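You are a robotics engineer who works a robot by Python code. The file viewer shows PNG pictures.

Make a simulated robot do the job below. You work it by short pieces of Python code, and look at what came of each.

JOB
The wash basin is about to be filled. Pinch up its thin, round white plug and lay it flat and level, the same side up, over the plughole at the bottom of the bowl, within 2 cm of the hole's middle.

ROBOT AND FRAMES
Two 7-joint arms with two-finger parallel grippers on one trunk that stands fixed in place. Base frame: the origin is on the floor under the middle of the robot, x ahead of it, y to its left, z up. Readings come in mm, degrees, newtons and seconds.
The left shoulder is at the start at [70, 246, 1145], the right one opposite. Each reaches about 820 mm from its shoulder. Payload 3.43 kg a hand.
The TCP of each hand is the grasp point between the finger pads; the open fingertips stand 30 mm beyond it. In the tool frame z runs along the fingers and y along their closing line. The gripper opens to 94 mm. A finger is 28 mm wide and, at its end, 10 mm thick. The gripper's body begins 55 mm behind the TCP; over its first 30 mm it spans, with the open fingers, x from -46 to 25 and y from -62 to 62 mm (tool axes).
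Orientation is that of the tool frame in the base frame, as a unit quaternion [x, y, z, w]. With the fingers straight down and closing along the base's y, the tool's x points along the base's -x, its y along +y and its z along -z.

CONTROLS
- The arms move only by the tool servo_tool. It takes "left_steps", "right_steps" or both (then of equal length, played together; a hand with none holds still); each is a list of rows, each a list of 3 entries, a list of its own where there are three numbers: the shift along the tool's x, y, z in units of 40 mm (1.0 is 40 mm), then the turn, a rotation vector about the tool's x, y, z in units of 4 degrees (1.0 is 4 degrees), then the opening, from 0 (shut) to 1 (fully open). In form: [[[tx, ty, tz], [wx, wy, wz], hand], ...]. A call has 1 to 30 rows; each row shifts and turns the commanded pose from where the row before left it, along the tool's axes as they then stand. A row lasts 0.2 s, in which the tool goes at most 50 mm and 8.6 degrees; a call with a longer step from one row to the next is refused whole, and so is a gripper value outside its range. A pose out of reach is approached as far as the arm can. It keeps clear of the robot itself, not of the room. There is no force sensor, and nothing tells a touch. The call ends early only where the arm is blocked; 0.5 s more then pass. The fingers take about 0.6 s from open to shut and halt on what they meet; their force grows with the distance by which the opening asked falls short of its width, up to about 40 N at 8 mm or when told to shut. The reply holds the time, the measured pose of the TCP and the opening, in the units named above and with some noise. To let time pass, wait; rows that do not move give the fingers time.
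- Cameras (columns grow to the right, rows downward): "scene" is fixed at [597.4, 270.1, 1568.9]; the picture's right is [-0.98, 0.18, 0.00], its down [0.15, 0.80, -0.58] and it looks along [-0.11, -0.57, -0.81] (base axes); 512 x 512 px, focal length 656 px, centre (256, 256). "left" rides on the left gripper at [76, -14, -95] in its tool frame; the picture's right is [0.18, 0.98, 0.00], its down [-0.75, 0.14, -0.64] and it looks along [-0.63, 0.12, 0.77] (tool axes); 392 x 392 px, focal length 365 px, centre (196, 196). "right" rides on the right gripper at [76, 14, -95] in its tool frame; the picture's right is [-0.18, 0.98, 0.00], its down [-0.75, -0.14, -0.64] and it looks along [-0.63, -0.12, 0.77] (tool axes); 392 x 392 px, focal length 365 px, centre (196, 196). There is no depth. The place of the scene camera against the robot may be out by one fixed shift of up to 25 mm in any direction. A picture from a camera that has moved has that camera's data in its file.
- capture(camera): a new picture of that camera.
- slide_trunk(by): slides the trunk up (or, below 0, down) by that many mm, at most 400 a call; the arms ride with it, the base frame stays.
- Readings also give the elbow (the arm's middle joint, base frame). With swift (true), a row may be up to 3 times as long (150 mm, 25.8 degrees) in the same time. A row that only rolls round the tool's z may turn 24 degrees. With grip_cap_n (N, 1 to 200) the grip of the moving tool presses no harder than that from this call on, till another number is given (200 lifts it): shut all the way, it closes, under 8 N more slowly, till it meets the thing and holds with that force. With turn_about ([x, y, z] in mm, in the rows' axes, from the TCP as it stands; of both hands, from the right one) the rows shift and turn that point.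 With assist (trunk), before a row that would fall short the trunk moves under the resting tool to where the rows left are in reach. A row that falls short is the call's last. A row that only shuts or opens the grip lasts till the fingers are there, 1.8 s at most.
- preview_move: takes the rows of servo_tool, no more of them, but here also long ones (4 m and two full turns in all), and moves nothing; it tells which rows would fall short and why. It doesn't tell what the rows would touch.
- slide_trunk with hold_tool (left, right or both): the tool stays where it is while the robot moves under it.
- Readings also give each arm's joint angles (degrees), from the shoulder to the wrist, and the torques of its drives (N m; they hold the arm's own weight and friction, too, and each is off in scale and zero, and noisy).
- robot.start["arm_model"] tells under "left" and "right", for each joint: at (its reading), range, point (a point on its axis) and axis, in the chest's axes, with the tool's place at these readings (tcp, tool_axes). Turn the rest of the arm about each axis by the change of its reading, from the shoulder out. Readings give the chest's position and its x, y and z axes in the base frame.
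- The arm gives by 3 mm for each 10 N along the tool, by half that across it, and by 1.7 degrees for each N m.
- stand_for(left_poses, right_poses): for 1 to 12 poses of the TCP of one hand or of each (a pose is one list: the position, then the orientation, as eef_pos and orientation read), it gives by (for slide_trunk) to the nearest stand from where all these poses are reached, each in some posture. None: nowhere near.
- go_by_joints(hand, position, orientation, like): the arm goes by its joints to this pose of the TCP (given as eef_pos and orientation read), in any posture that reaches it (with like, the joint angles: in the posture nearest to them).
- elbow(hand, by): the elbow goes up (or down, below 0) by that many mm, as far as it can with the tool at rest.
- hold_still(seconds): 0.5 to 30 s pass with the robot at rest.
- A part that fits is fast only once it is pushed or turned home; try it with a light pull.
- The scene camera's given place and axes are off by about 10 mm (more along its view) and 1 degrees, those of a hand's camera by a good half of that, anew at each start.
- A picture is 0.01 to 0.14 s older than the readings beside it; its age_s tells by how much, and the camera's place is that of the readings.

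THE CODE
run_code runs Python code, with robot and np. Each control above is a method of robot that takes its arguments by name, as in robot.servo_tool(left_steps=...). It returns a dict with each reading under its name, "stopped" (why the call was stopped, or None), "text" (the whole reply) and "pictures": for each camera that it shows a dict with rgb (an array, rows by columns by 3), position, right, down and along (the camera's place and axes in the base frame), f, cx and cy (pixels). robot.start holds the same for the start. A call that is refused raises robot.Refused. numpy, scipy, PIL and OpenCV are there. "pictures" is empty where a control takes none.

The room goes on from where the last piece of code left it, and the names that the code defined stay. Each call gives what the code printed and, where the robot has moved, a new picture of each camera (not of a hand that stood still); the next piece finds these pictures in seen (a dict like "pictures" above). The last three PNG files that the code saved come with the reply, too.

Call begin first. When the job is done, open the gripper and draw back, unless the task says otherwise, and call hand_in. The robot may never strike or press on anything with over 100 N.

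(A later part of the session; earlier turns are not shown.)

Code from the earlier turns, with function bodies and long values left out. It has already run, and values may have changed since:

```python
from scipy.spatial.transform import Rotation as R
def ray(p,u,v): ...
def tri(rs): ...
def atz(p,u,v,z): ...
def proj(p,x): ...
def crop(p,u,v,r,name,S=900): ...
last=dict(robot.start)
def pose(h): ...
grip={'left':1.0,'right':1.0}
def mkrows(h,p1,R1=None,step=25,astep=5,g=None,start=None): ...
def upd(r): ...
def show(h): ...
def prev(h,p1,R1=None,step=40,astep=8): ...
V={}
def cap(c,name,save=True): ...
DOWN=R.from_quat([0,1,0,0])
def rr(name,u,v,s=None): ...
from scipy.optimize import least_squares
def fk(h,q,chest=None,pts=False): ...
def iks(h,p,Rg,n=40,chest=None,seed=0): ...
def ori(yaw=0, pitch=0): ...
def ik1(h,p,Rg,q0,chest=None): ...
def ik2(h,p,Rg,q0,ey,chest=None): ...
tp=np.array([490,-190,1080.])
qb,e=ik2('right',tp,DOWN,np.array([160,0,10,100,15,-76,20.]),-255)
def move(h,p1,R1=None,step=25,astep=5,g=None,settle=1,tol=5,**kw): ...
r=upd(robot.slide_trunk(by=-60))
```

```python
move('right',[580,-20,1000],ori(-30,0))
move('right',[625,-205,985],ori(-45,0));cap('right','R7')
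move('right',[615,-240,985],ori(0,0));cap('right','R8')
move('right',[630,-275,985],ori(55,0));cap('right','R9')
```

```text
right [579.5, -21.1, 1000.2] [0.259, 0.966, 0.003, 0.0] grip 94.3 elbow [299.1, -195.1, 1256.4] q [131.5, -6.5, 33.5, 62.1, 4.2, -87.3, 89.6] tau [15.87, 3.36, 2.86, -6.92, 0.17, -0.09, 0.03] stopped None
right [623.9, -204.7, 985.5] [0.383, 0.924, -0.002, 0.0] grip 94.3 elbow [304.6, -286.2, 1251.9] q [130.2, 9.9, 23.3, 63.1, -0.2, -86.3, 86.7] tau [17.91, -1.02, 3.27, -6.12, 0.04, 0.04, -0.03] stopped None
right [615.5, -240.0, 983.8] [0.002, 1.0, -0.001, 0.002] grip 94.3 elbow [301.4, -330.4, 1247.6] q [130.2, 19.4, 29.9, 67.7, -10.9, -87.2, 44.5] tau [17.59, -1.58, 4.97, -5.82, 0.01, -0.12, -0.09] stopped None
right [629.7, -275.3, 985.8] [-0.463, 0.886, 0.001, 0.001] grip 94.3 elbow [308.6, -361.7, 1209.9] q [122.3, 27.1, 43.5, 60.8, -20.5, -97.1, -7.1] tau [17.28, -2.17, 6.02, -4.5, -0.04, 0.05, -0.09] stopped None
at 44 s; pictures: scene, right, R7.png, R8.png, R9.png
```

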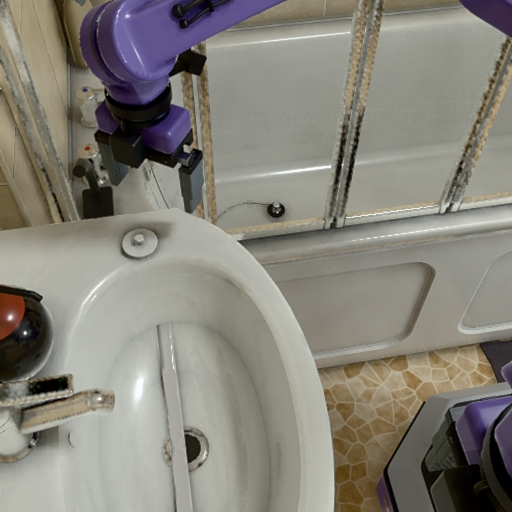

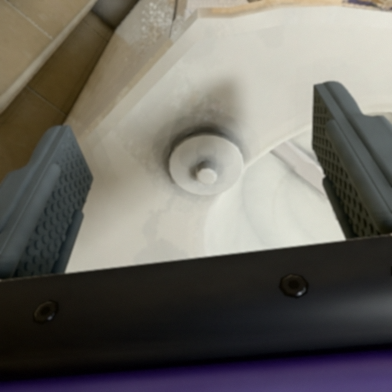

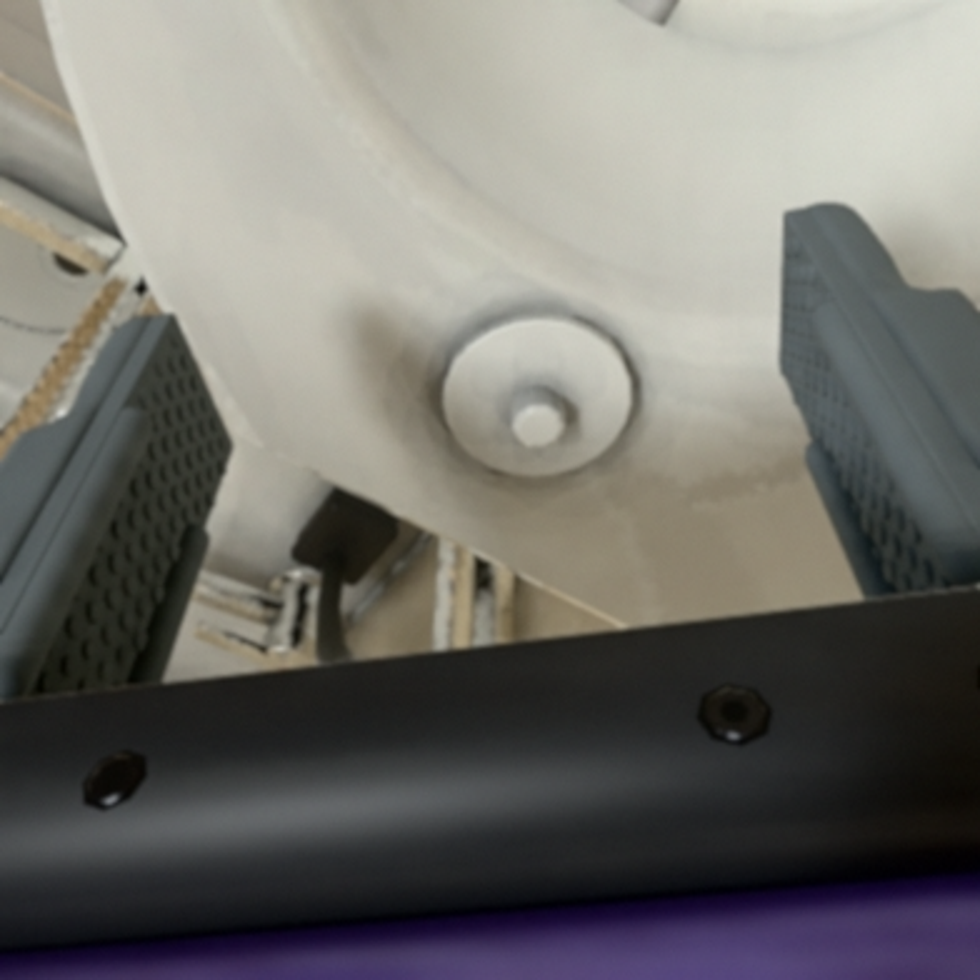

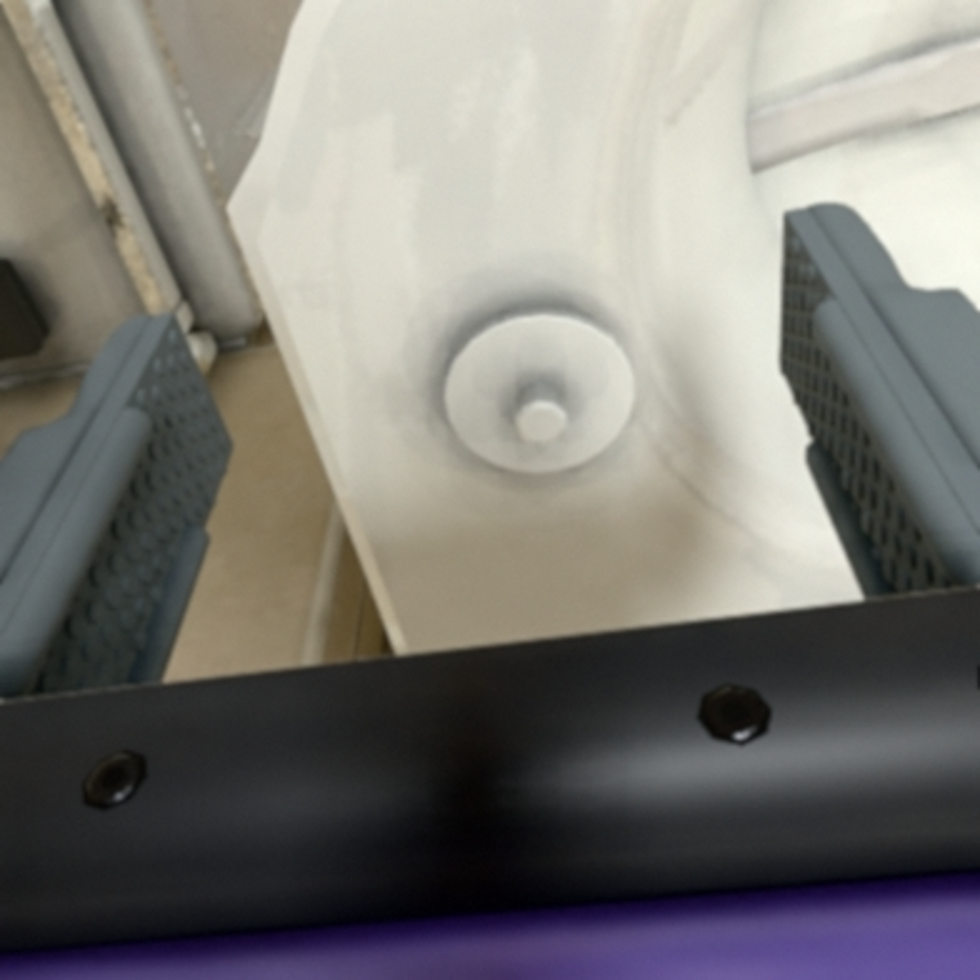

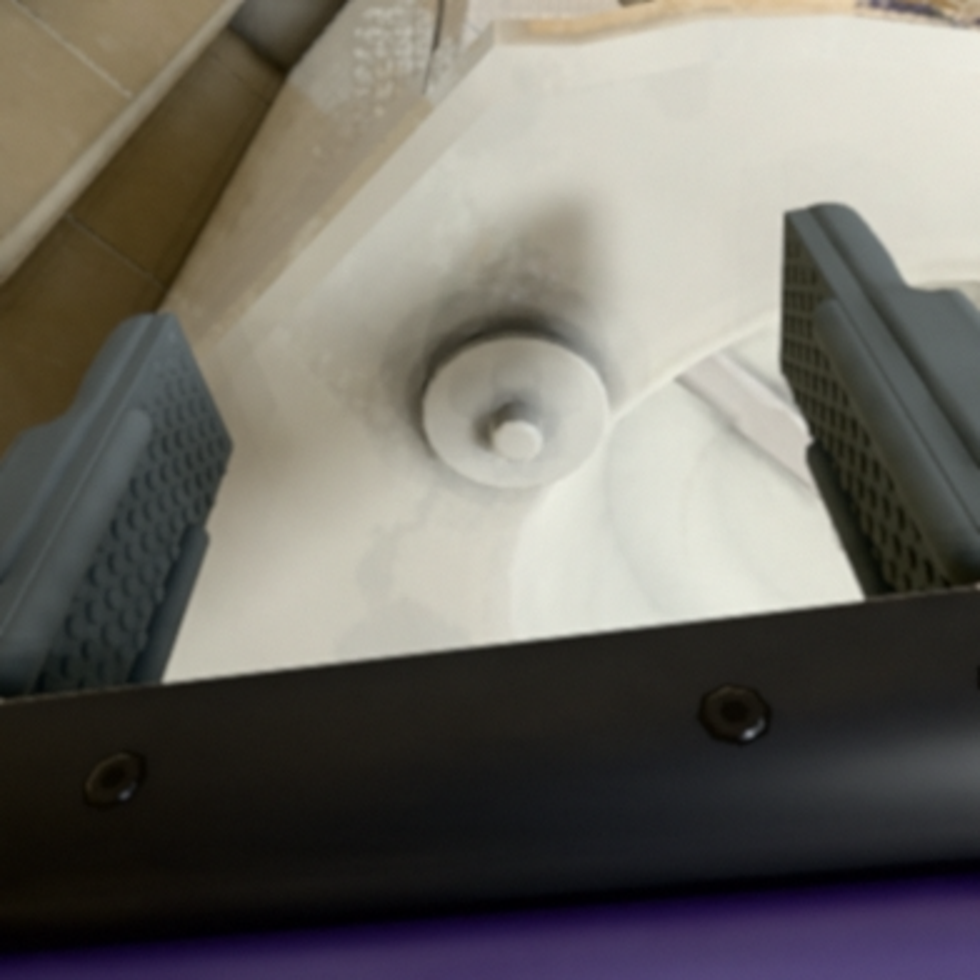

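```python
move('right',[615,-235,990],ori(0,0))
obs={'knob':{'R1':(592.4,484),'R2':(415.5,329.5),'R7':(538,424),'R8':(540,421),'R9':(518,439)},
 'disc':{'R1':(591.5,467.5),'R2':(417,313),'R7':(538,397),'R8':(540,393),'R9':(516,412)},
 'hole':{'R3':(561,300),'R4':(540,262),'R5':(503,372),'R6':(569,283)},
 'stripend':{'R1':(719,316),'R2':(596,164),'R7':(664,26),'R8':(753,171),'R9':(677,379)},
 'corner':{'R1':(423,367),'R2':(200,182),'R8':(227,208)}}
# nominal camera in the tool frame
p=V['R8'];Rt=p['tR'];c0=Rt.inv().apply(p['position']-p['tp']);A0=Rt.inv().apply(np.array([p['right'],p['down'],p['along']]))
print(c0,A0*100)
def camof(p,x):
    Rt=p['tR'];A=R.from_rotvec(np.radians(x[3:6])).apply(A0);Aw=Rt.apply(A)
    return dict(position=p['tp']+Rt.apply(c0+x[:3]),right=Aw[0],down=Aw[1],along=Aw[2],f=p['f'],cx=p['cx'],cy=p['cy'],rgb=p.get('rgb'))
TOOL=dict(tp=np.zeros(3),tR=R.identity(),f=p['f'],cx=196,cy=196)
names=list(obs)
X0=np.concatenate([tri([rr(n,*uv) for n,uv in obs[k].items()])[0] for k in names])
tips=[((1,-1),(175,315)),((-1,-1),(233,445)),((1,1),(784,213)),((-1,1),(781,365))]
def res(x,wt):
    r=[x[:3]/4,x[3:6]/0.6]
    for i,k in enumerate(names):
        for n,uv in obs[k].items(): r.append((proj(camof(V[n],x),x[7+3*i:10+3*i])-np.array(uv)/2.5)/(1.0 if k in('knob','disc') else 1.6))
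    for (sx,sy),uv in tips: r.append(wt*(proj(camof(TOOL,x),[sx*x[6],sy*47.1,30])-np.array(uv)/2.5))
    r.append([(x[6]-13)/3])
    return np.concatenate(r)
for wt in (0,0.5):
    s=least_squares(res,np.r_[np.zeros(6),13,X0],args=(wt,));print(wt,np.round(s.x[:7],2).tolist(),np.sqrt((s.fun**2).mean()))
    for i,k in enumerate(names): print(k,s.x[7+3*i:10+3*i])
    print([ (proj(camof(TOOL,s.x),[sx*s.x[6],sy*47.1,30])*2.5-uv) for (sx,sy),uv in tips])
XC=s.x[:6].copy()
```

```text
right [615.5, -235.7, 989.2] [-0.002, 1.0, -0.001, 0.002] grip 94.3 elbow [297.1, -326.8, 1244.1] q [130.2, 19.2, 30.9, 67.0, -10.6, -88.8, 45.2] tau [17.64, -2.2, 4.73, -5.51, 0.12, 0.07, 0.01] stopped None
[ 77.6  12.7 -95.5] [[-18.3  98.3   0. ]
 [-75.3 -14.  -64.3]
 [-63.2 -11.7  76.6]]
0 [0.71, 1.39, -0.15, -0.19, -0.05, -0.49, 13.0] 0.6038516777955212
knob [ 659.4 -235.2  909.6]
disc [ 659.7 -235.   898.2]
hole [639.   -6.5 766.9]
stripend [ 650.9 -164.7  814.9]
corner [ 606.4 -295.1  889. ]
[array([ 3.2, 27.9]), array([ 2.9, 24.3]), array([ 2.3, 31.5]), array([ 0.4, 25.3])]
0.5 [-2.44, 1.3, -3.17, -0.14, -0.0, -0.45, 13.22] 0.6722224828929727
knob [ 659.5 -235.3  916.6]
disc [ 659.8 -235.   905.4]
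hole [638.9  -6.9 775.4]
stripend [ 651.2 -166.3  823.6]
corner [ 609.4 -295.6  891.6]
[array([1.6, 0.3]), array([2.4, 1.4]), array([-0.4,  1.7]), array([-1.9,  1. ])]
at 46 s; pictures: scene, right
```

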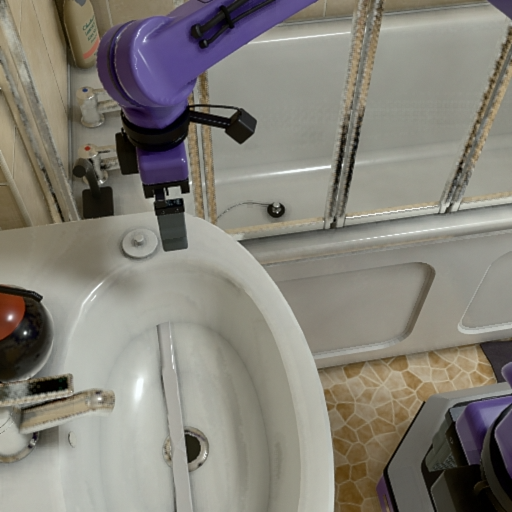

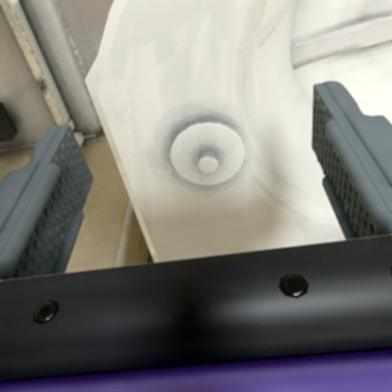

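```python
RG=ori(0,5)
def tcp_for(tip,Rg=RG): return np.array(tip,float)-Rg.apply([0,0,30])
def tipnow():
    p,Rt=pose('right');return p+Rt.apply([0,0,30])
move('right',tcp_for([659.5,-235,950]),RG,g=0.32,settle=3);cap('right','R10')
move('right',tcp_for([659.5,-235,928]),RG,step=8,settle=2);cap('right','R11');cap('scene','S5',False)
print(tipnow())
crop(V['S5'],145,225,60,'a.png')
for n in('R10','R11'):
    c=camof(V[n],XC);print(n,proj(c,[659.5,-235.3,916.6])*2.5,proj(c,[659.8,-235,905.4])*2.5)
```

```text
right [657.2, -235.0, 980.3] [0.002, 0.999, 0.0, 0.039] grip 29.9 elbow [319.6, -309.9, 1220.2] q [124.0, 15.7, 31.4, 56.5, -11.4, -86.2, 41.7] tau [18.01, -1.96, 4.45, -6.27, 0.02, 0.05, -0.05] stopped None
right [656.6, -234.0, 956.6] [0.001, 0.999, 0.0, 0.044] grip 29.9 elbow [319.4, -309.3, 1218.3] q [123.1, 15.9, 30.4, 58.8, -13.5, -81.6, 40.7] tau [17.88, -1.95, 4.34, -6.1, 0.05, 0.1, -0.08] stopped None
[ 659.2 -234.   926.7]
R10 [480.6 236.7] [481.9 209.3]
R11 [476.3 308.5] [477.8 274.2]
at 49 s; pictures: scene, right, R10.png, R11.png, a.png
```

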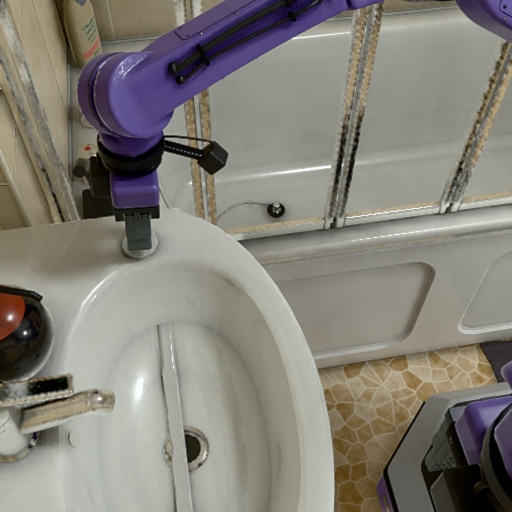

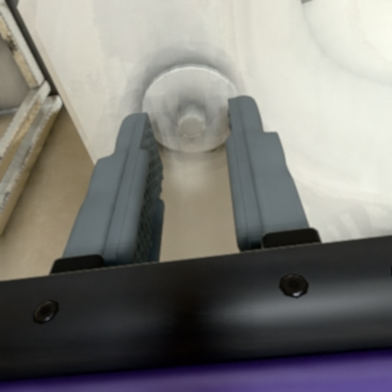

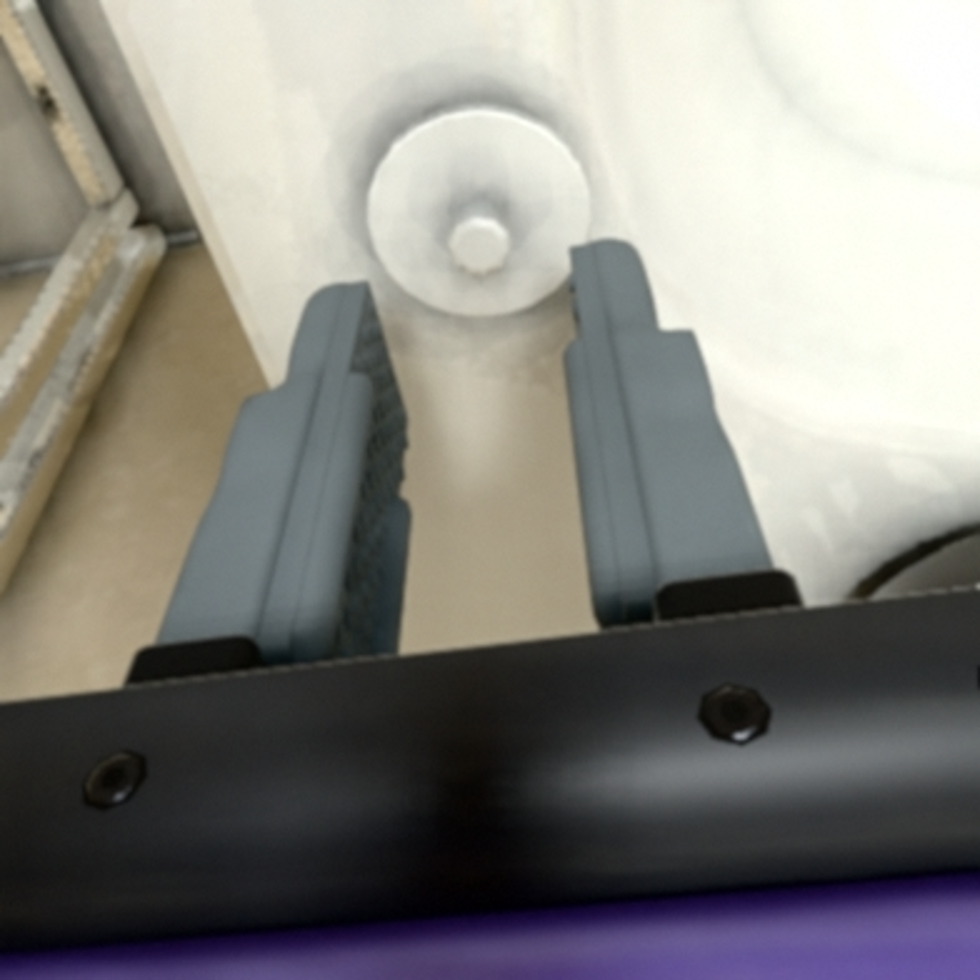

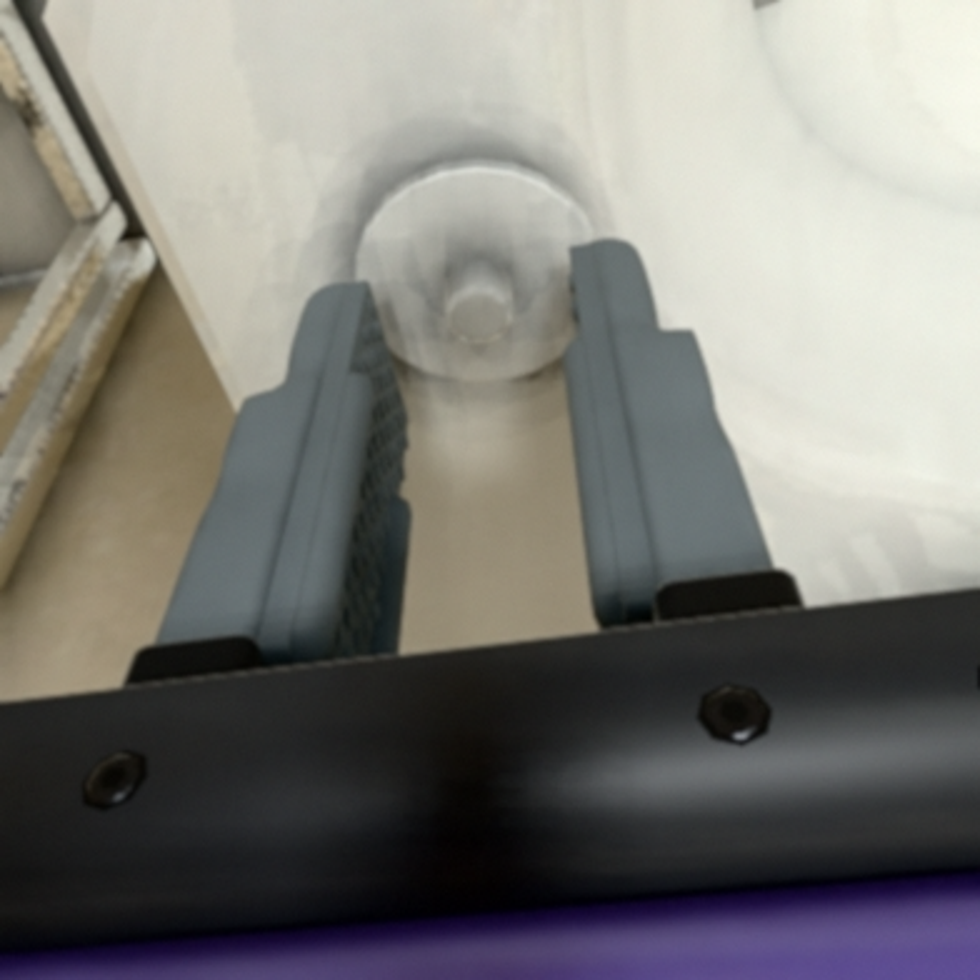

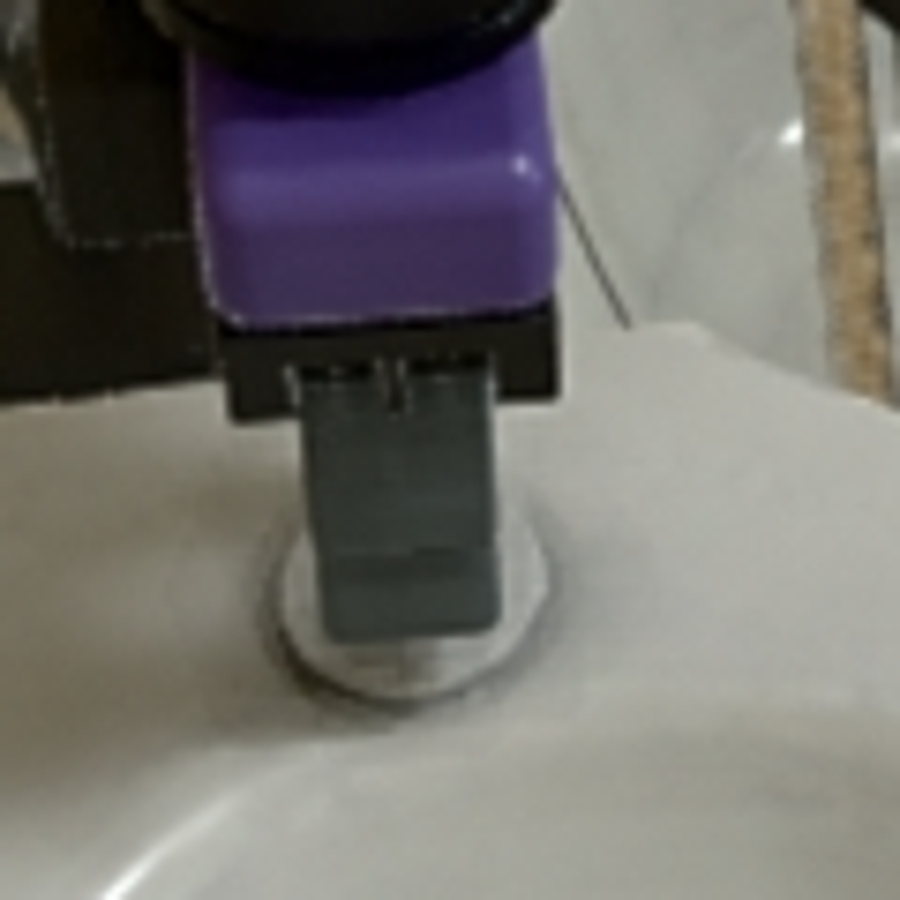

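```python
obs['knob'].update({'R10':(479,245),'R11':(479,315)});obs['disc'].update({'R10':(479,212),'R11':(477,271)})
s=least_squares(res,s.x,args=(0.5,));print(np.round(s.x[:7],2).tolist(),np.sqrt((s.fun**2).mean()))
for i,k in enumerate(names): print(k,s.x[7+3*i:10+3*i])
XC=s.x[:6].copy()
def nudge(d,g=None,settle=2,**kw):
    p,Rt=pose('right')
    if g is not None: grip['right']=g
    rows=[[(Rt.inv().apply(d)/40).tolist(),[0,0,0],grip['right']]]+[[[0,0,0],[0,0,0],grip['right']]]*settle
    r=upd(robot.servo_tool(right_steps=rows,**kw))
    print('tip',tipnow(),'grip',last['right_grip_width'],'tau',last['right_joint torques'],r['stopped'])
    return r
nudge([0,-1,-5]);nudge([0,0,-4]);nudge([0,0,-3]);nudge([0,0,-2])
cap('right','R12');cap('scene','S6',False);crop(V['S6'],145,225,60,'a.png')
```

```text
[-1.62, 1.36, -3.87, -0.22, -0.12, -0.32, 13.35] 0.7724796050702043
knob [ 659.9 -235.3  917.1]
disc [ 659.7 -235.2  905.5]
hole [638.9  -6.8 775.7]
stripend [ 651.3 -166.1  824.1]
corner [ 608.8 -295.3  892.8]
tip [ 658.5 -234.4  922.7] grip 29.9 tau [17.94, -1.24, 4.24, -5.5, -0.05, 0.13, -0.05] None
tip [ 659.6 -235.1  918.7] grip 29.9 tau [18.04, -1.02, 4.78, -5.56, -0.05, 0.14, -0.02] None
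tip [ 659.4 -235.5  915.2] grip 29.9 tau [17.93, -1.99, 4.44, -5.41, -0.04, 0.15, -0.06] None
tip [ 659.7 -235.7  914.5] grip 29.9 tau [17.94, -1.75, 4.47, -5.6, 0.02, 0.08, -0.02] None
at 52 s; pictures: scene, right, R12.png, a.png
```

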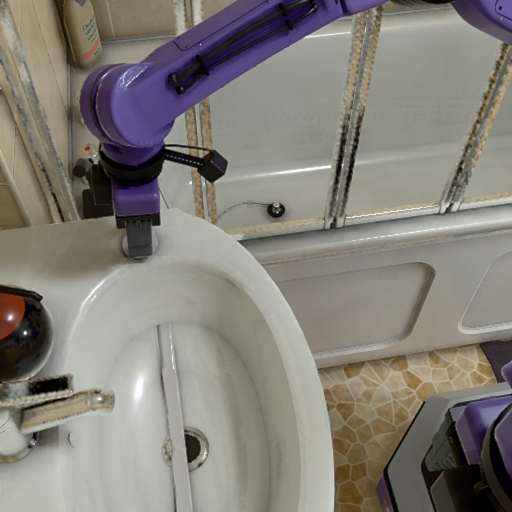

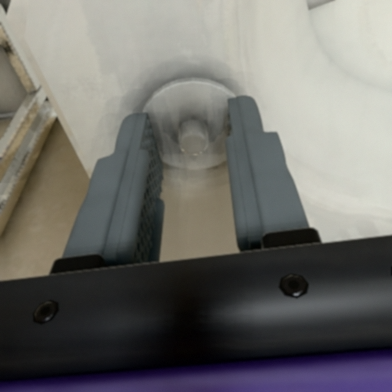

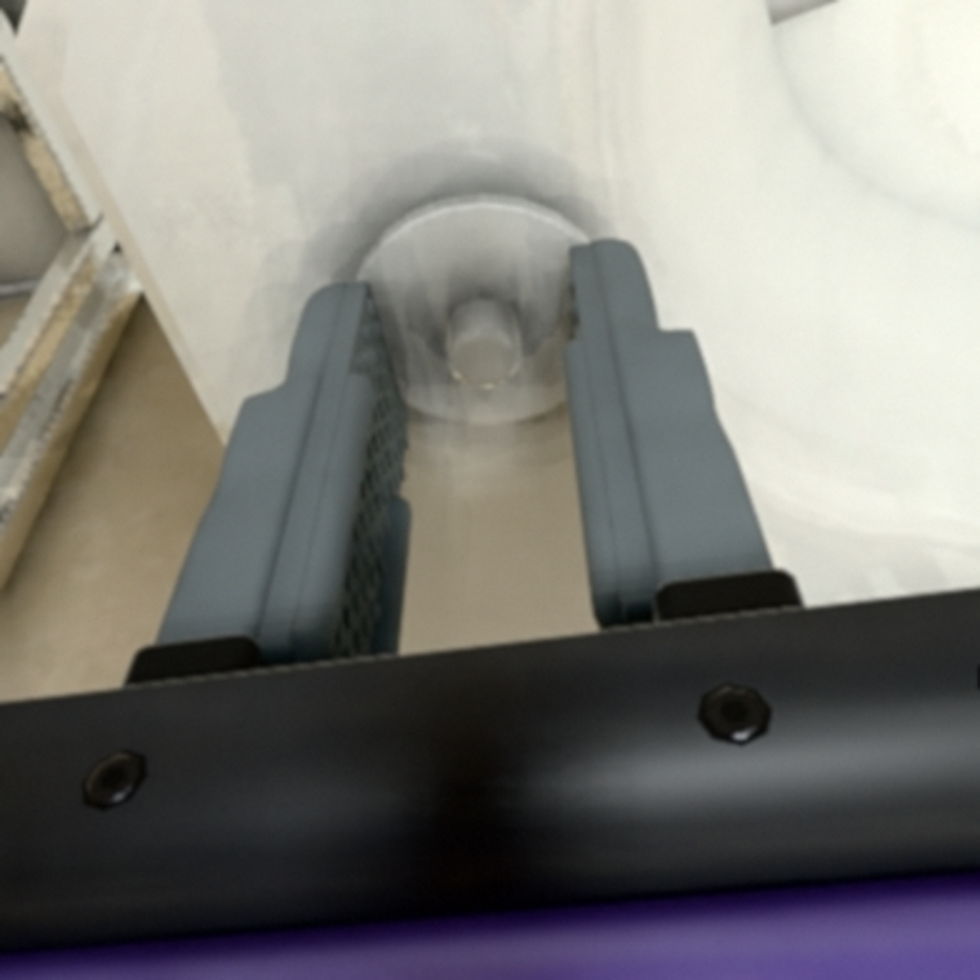

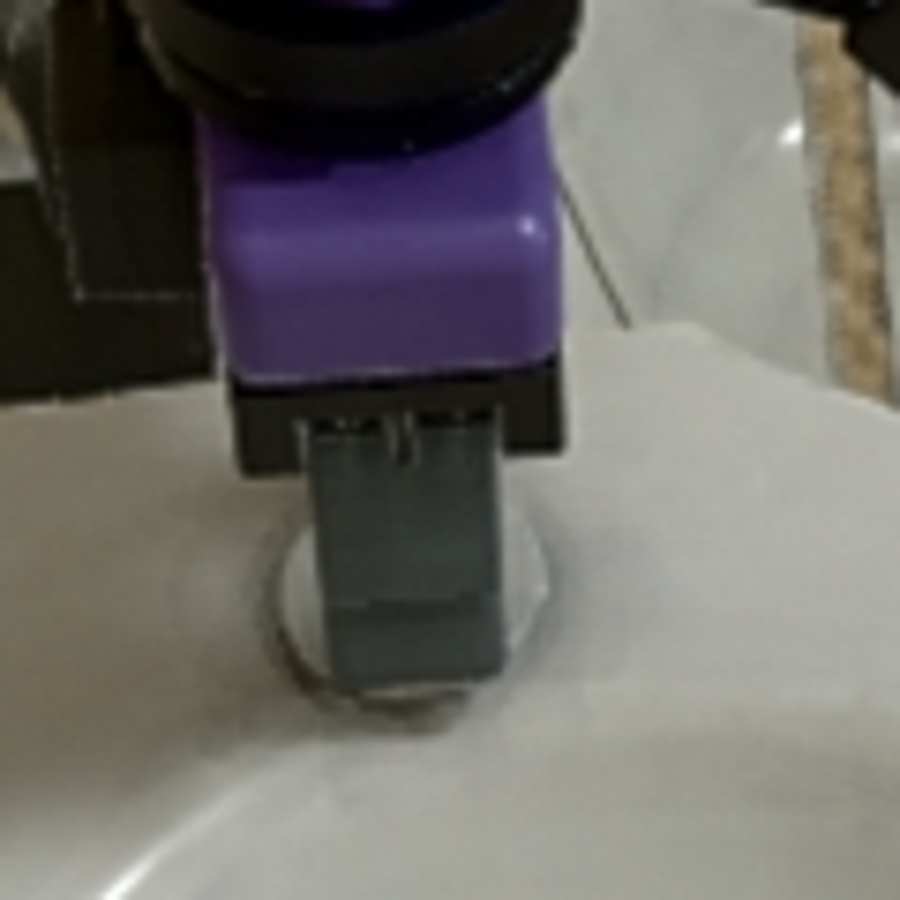

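```python
nudge([0,0,-2.5]);nudge([0,0,-2]);nudge([0,0,-1.5])
cap('right','R13');cap('scene','S7',False);crop(V['S7'],145,235,45,'a.png')
print(tipnow())
```

```text
tip [ 660.1 -234.7  911.5] grip 29.9 tau [17.54, -1.56, 4.4, -5.39, 0.04, 0.07, -0.04] None
tip [ 660.1 -234.7  911.4] grip 29.9 tau [16.14, -2.11, 3.97, -4.65, 0.17, -0.09, 0.0] None
tip [ 660.1 -234.8  911.3] grip 29.9 tau [14.21, -2.2, 3.61, -3.51, 0.29, -0.11, 0.0] None
[ 660.1 -234.8  911.3]
at 54 s; pictures: scene, right, R13.png, a.png
```

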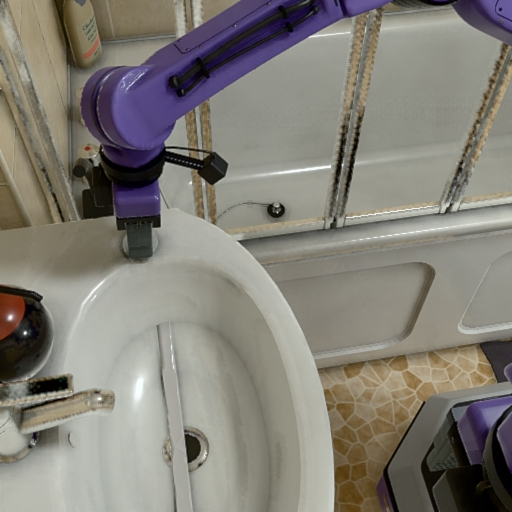

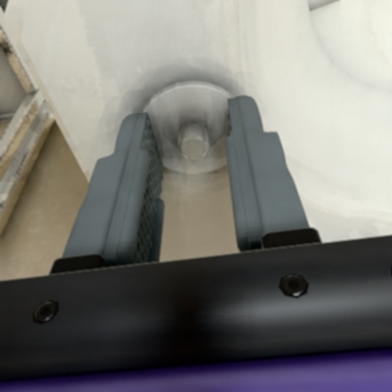

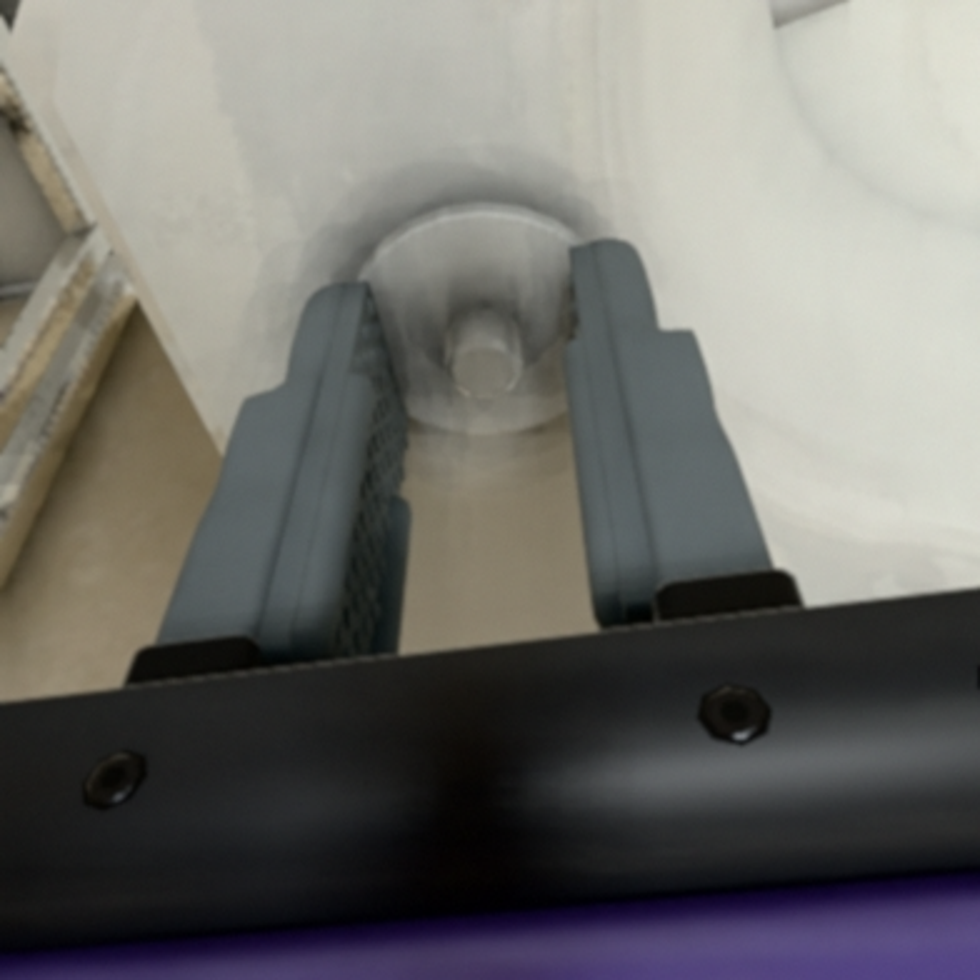

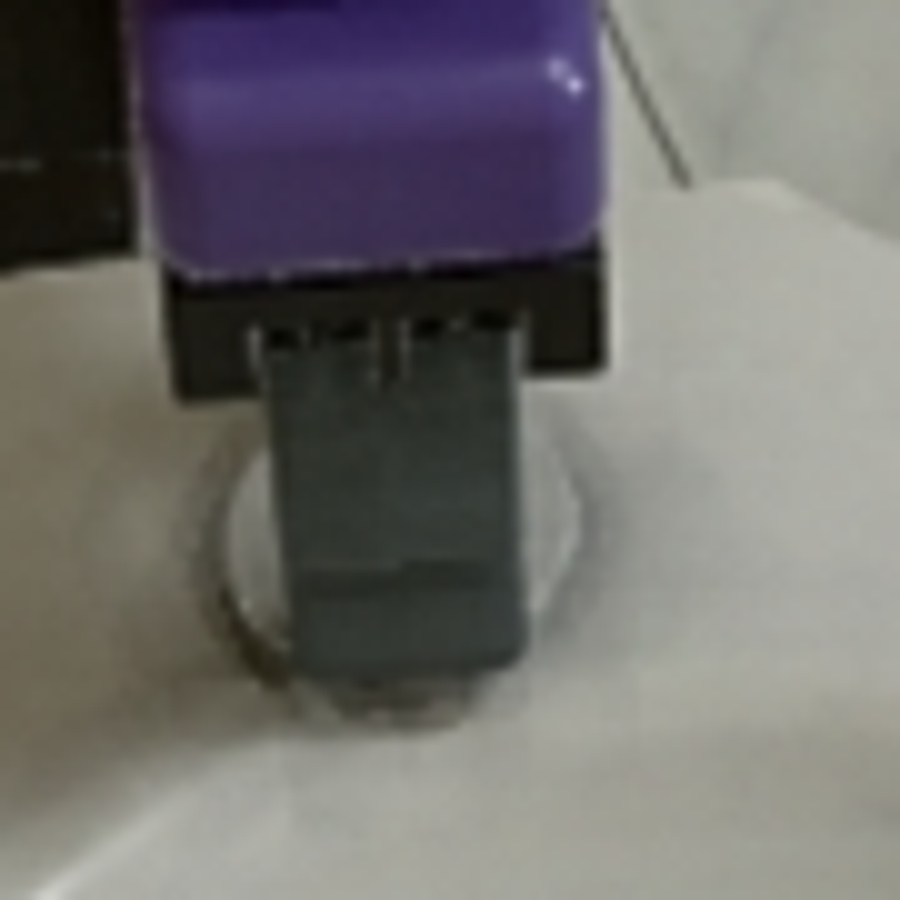

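```python
nudge([0,0,4.0],settle=3)
nudge([0,0,0],g=0.0,settle=7,grip_cap_n=15)
cap('right','R14');cap('scene','S8',False);crop(V['S8'],145,235,45,'a.png')
```

```text
tip [ 660.  -234.8  911.5] grip 29.9 tau [18.07, -1.61, 4.54, -5.22, 0.04, 0.1, -0.04] None
tip [ 659.6 -234.8  911.3] grip 10.8 tau [18.32, -1.48, 4.41, -5.79, 0.02, 0.07, 0.0] None
at 58 s; pictures: scene, right, R14.png, a.png
```

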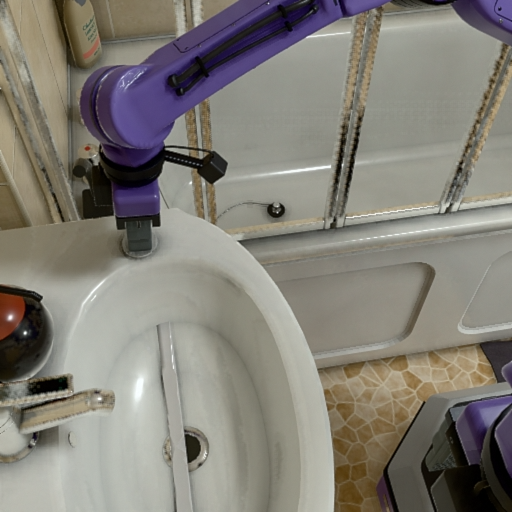

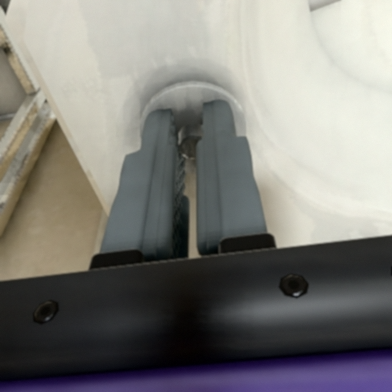

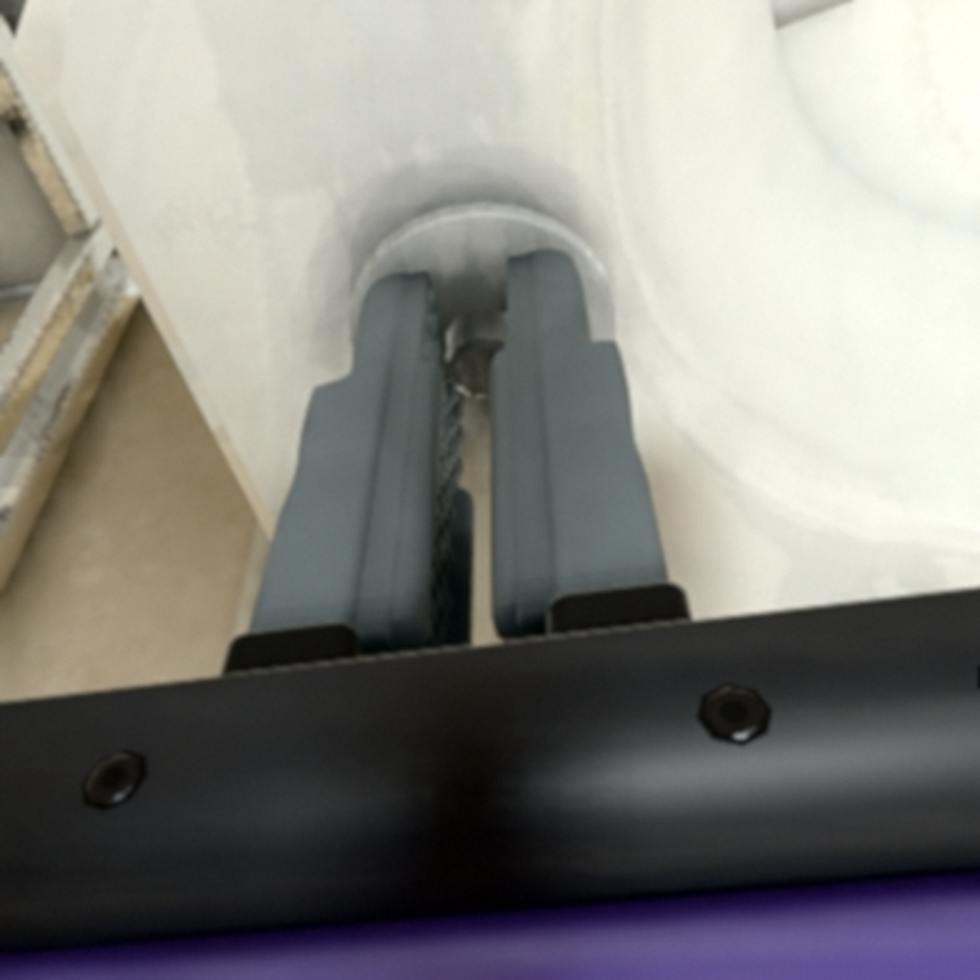

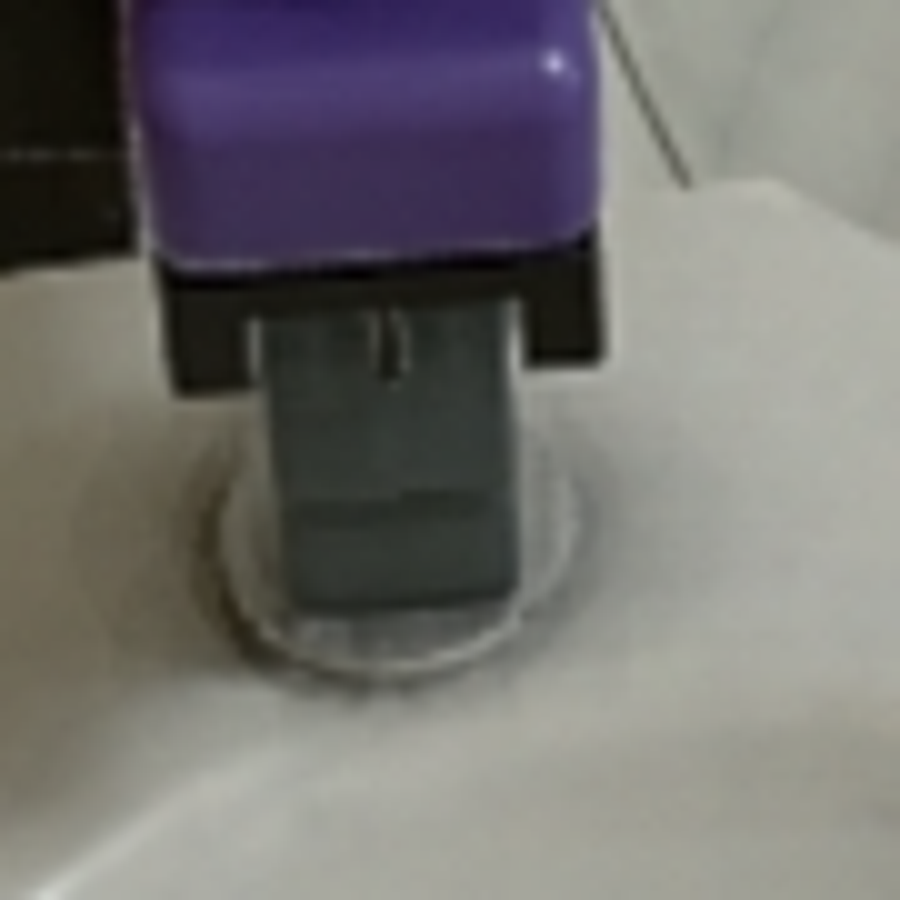

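```python
move('right',tcp_for([659.6,-235,945]),RG,step=6,settle=2)
cap('right','R15');cap('scene','S9',False);crop(V['S9'],145,225,50,'a.png')
```

```text
right [657.1, -235.1, 976.1] [0.001, 0.999, -0.001, 0.043] grip 10.8 elbow [319.7, -312.3, 1219.4] q [123.6, 16.5, 32.0, 57.5, -13.3, -84.7, 41.6] tau [18.71, -2.11, 4.6, -6.05, 0.11, -0.06, -0.01] stopped None
at 60 s; pictures: scene, right, R15.png, a.png
```

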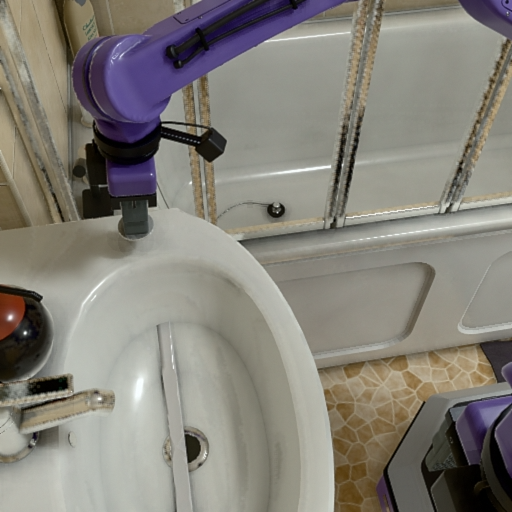

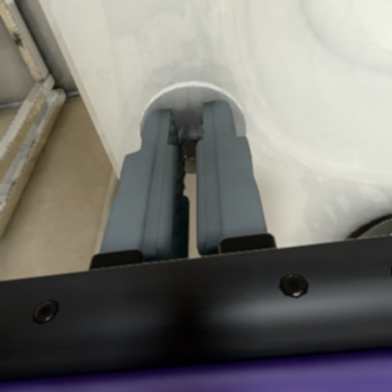

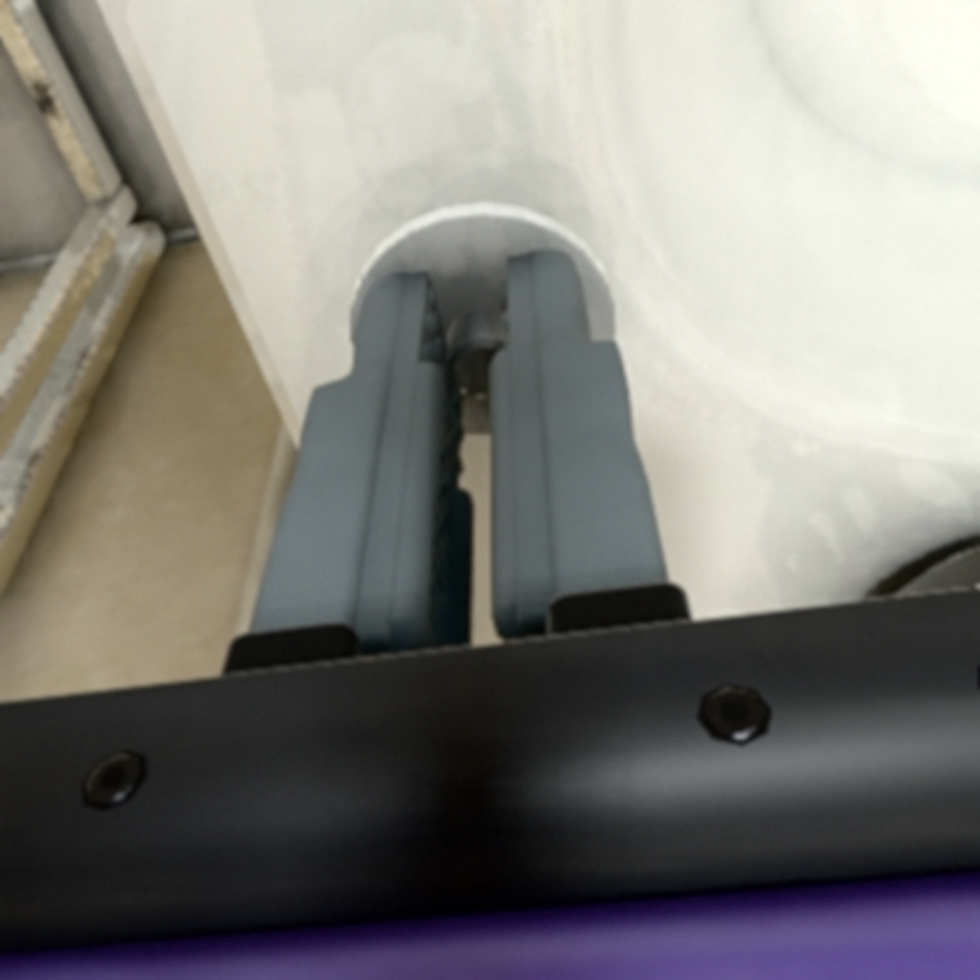

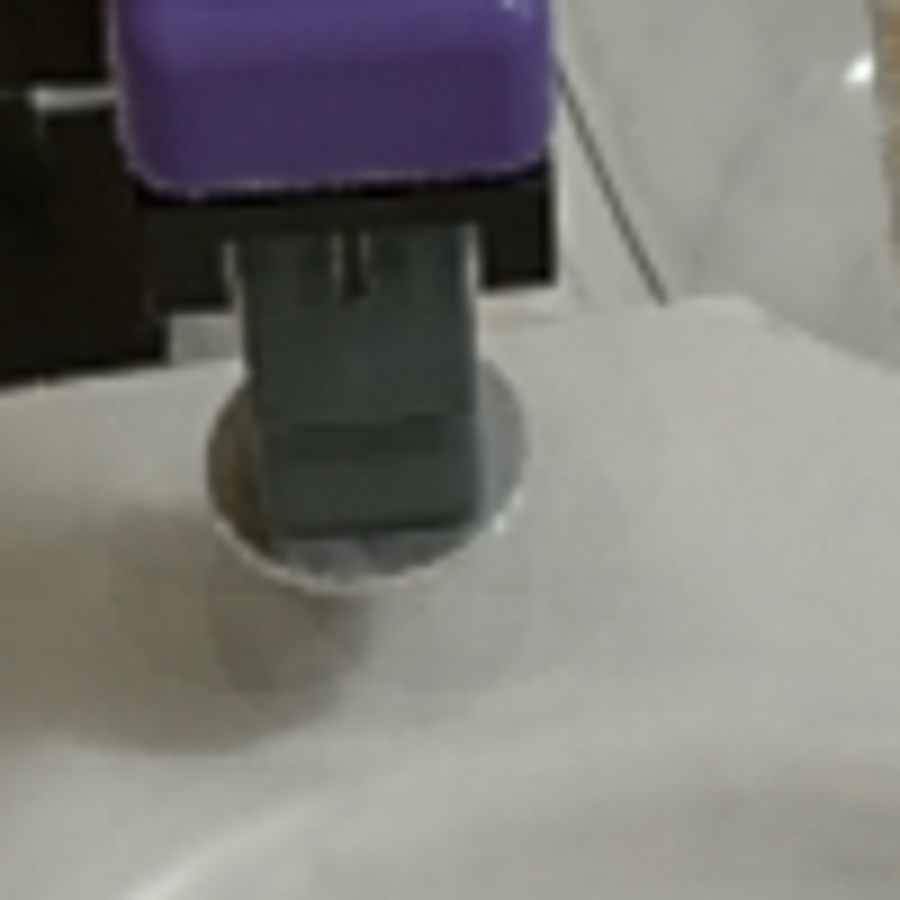

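```python
S=V['S2']
kn=[([659.7,-235,920],(278,476)),([659.7,-235,910],(280,487)),([639,-7,780],(372,897)),([651.3,-166,828],(314,651)),([608.8,-295.3,897],(357,417))]
# fingertip of the near finger in three pictures
def tipc(n,w): 
    return V[n]['tp']+V[n]['tR'].apply([0,w/2+7,30])
kn+=[(tipc('R2',94.3),(392,445)),(tipc('R4',94.3),(457,896))]
def sc(x):
    A=R.from_rotvec(np.radians(x[3:6])).apply(np.array([S['right'],S['down'],S['along']]))
    return dict(position=S['position']+x[:3],right=A[0],down=A[1],along=A[2],f=S['f'],cx=256,cy=256)
def rs(x): return np.concatenate([x[:3]/15,x[3:]/1]+[(proj(sc(x),P)-np.array(uv)/2)/1.5 for P,uv in kn])
ss=least_squares(rs,np.zeros(6));print(ss.x,ss.fun[6:]*1.5);SC=sc(ss.x)
for nm,uv in (('rim out',(661,820)),('rim in',(592,820)),('rim out2',(667,900)),('rim in2',(598,900))): print(nm,atz(SC,uv[0]/2,uv[1]/2,900))
print('spout',tri([ray(SC,229/2,800/2),rr('L0',206,358,1024/392),rr('L1',326,576)]), [atz(SC,229/2,800/2,z) for z in(940,960)])
print('handle',[atz(SC,145/2,765/2,z) for z in(990,1020)])
# camera box far corner: seen in S2 (584,150) and S3 (650,660)
o1,d1=ray(SC,584/2,150/2);o2,d2=ray(SC,650/2,660/2)
def totool(n,o,d): return V[n]['tR'].inv().apply(o-V[n]['tp']),V[n]['tR'].inv().apply(d)
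print('cam back',tri([totool('R2',o1,d1),totool('R4',o2,d2)]))
print('cam low',tri([totool('R2',*ray(SC,547/2,192/2)),totool('R4',*ray(SC,615/2,708/2))]))
print('plate',tri([totool('R2',*ray(SC,259/2,170/2)),totool('R4',*ray(SC,332/2,676/2))]))
```

```text
[8.  3.1 7.4 0.2 0.3 0.5] [ 0.2  0.9  0.3  0.1 -0.5  3.   2.4 -3.4 -2.  -0.  -0.2  0.2 -0.3 -0.9]
rim out [474.   16.9 900. ]
rim in [510.9  10.5 900. ]
rim out2 [481.4  60.3 900. ]
rim in2 [516.9  54.  900. ]
spout (array([697. , -10.2, 960.8]), [3.406234672785049, 1.494299470571767, 3.468145241522075]) [array([698. , -16.5, 940. ]), array([695.1,  -7.4, 960. ])]
handle [array([729.6, -18.7, 990. ]), array([ 723.3,   -3.7, 1020. ])]
cam back (array([ 103.1,    7.5, -105.3]), [0.2473021518827866, 0.24730215188276983])
cam low (array([ 82.5,  26.3, -99.9]), [0.2910759244104296, 0.291075924410431])
plate (array([-43.9, -15.3, -96. ]), [0.5880715660712634, 0.5880715660712639])
at 60 s; pictures: none, as the robot has not moved
```

```python
move('right',tcp_for([625,-130,945]),RG,step=15)
move('right',tcp_for([625,-7,920]),RG,step=15)
prev('right',tcp_for([639,-7,778]),RG)
move('right',tcp_for([630,-7,860]),RG,step=12)
cap('right','R16');cap('scene','S10')
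```

```text
right [622.4, -132.8, 973.9] [-0.002, 0.999, 0.001, 0.047] grip 10.8 elbow [310.2, -274.3, 1246.0] q [128.6, 8.8, 34.1, 67.9, -13.5, -78.8, 51.8] tau [16.87, -0.2, 4.64, -6.22, 0.06, 0.07, 0.0] stopped None
right [621.2, -4.9, 950.5] [-0.001, 0.999, 0.001, 0.046] grip 10.8 elbow [326.5, -184.6, 1209.5] q [120.2, -8.9, 36.1, 51.9, -7.3, -82.3, 59.6] tau [17.43, 2.18, 3.34, -6.6, 0.03, 0.12, 0.03] stopped None
every row is in reach
right [626.6, -7.3, 888.2] [-0.002, 0.999, 0.002, 0.043] grip 10.8 elbow [336.4, -178.6, 1175.4] q [113.1, -9.7, 34.7, 49.8, -11.4, -76.8, 57.7] tau [18.04, 1.38, 3.1, -6.44, -0.09, 0.13, -0.06] stopped None
at 66 s; pictures: scene, right, R16.png, S10.png
```

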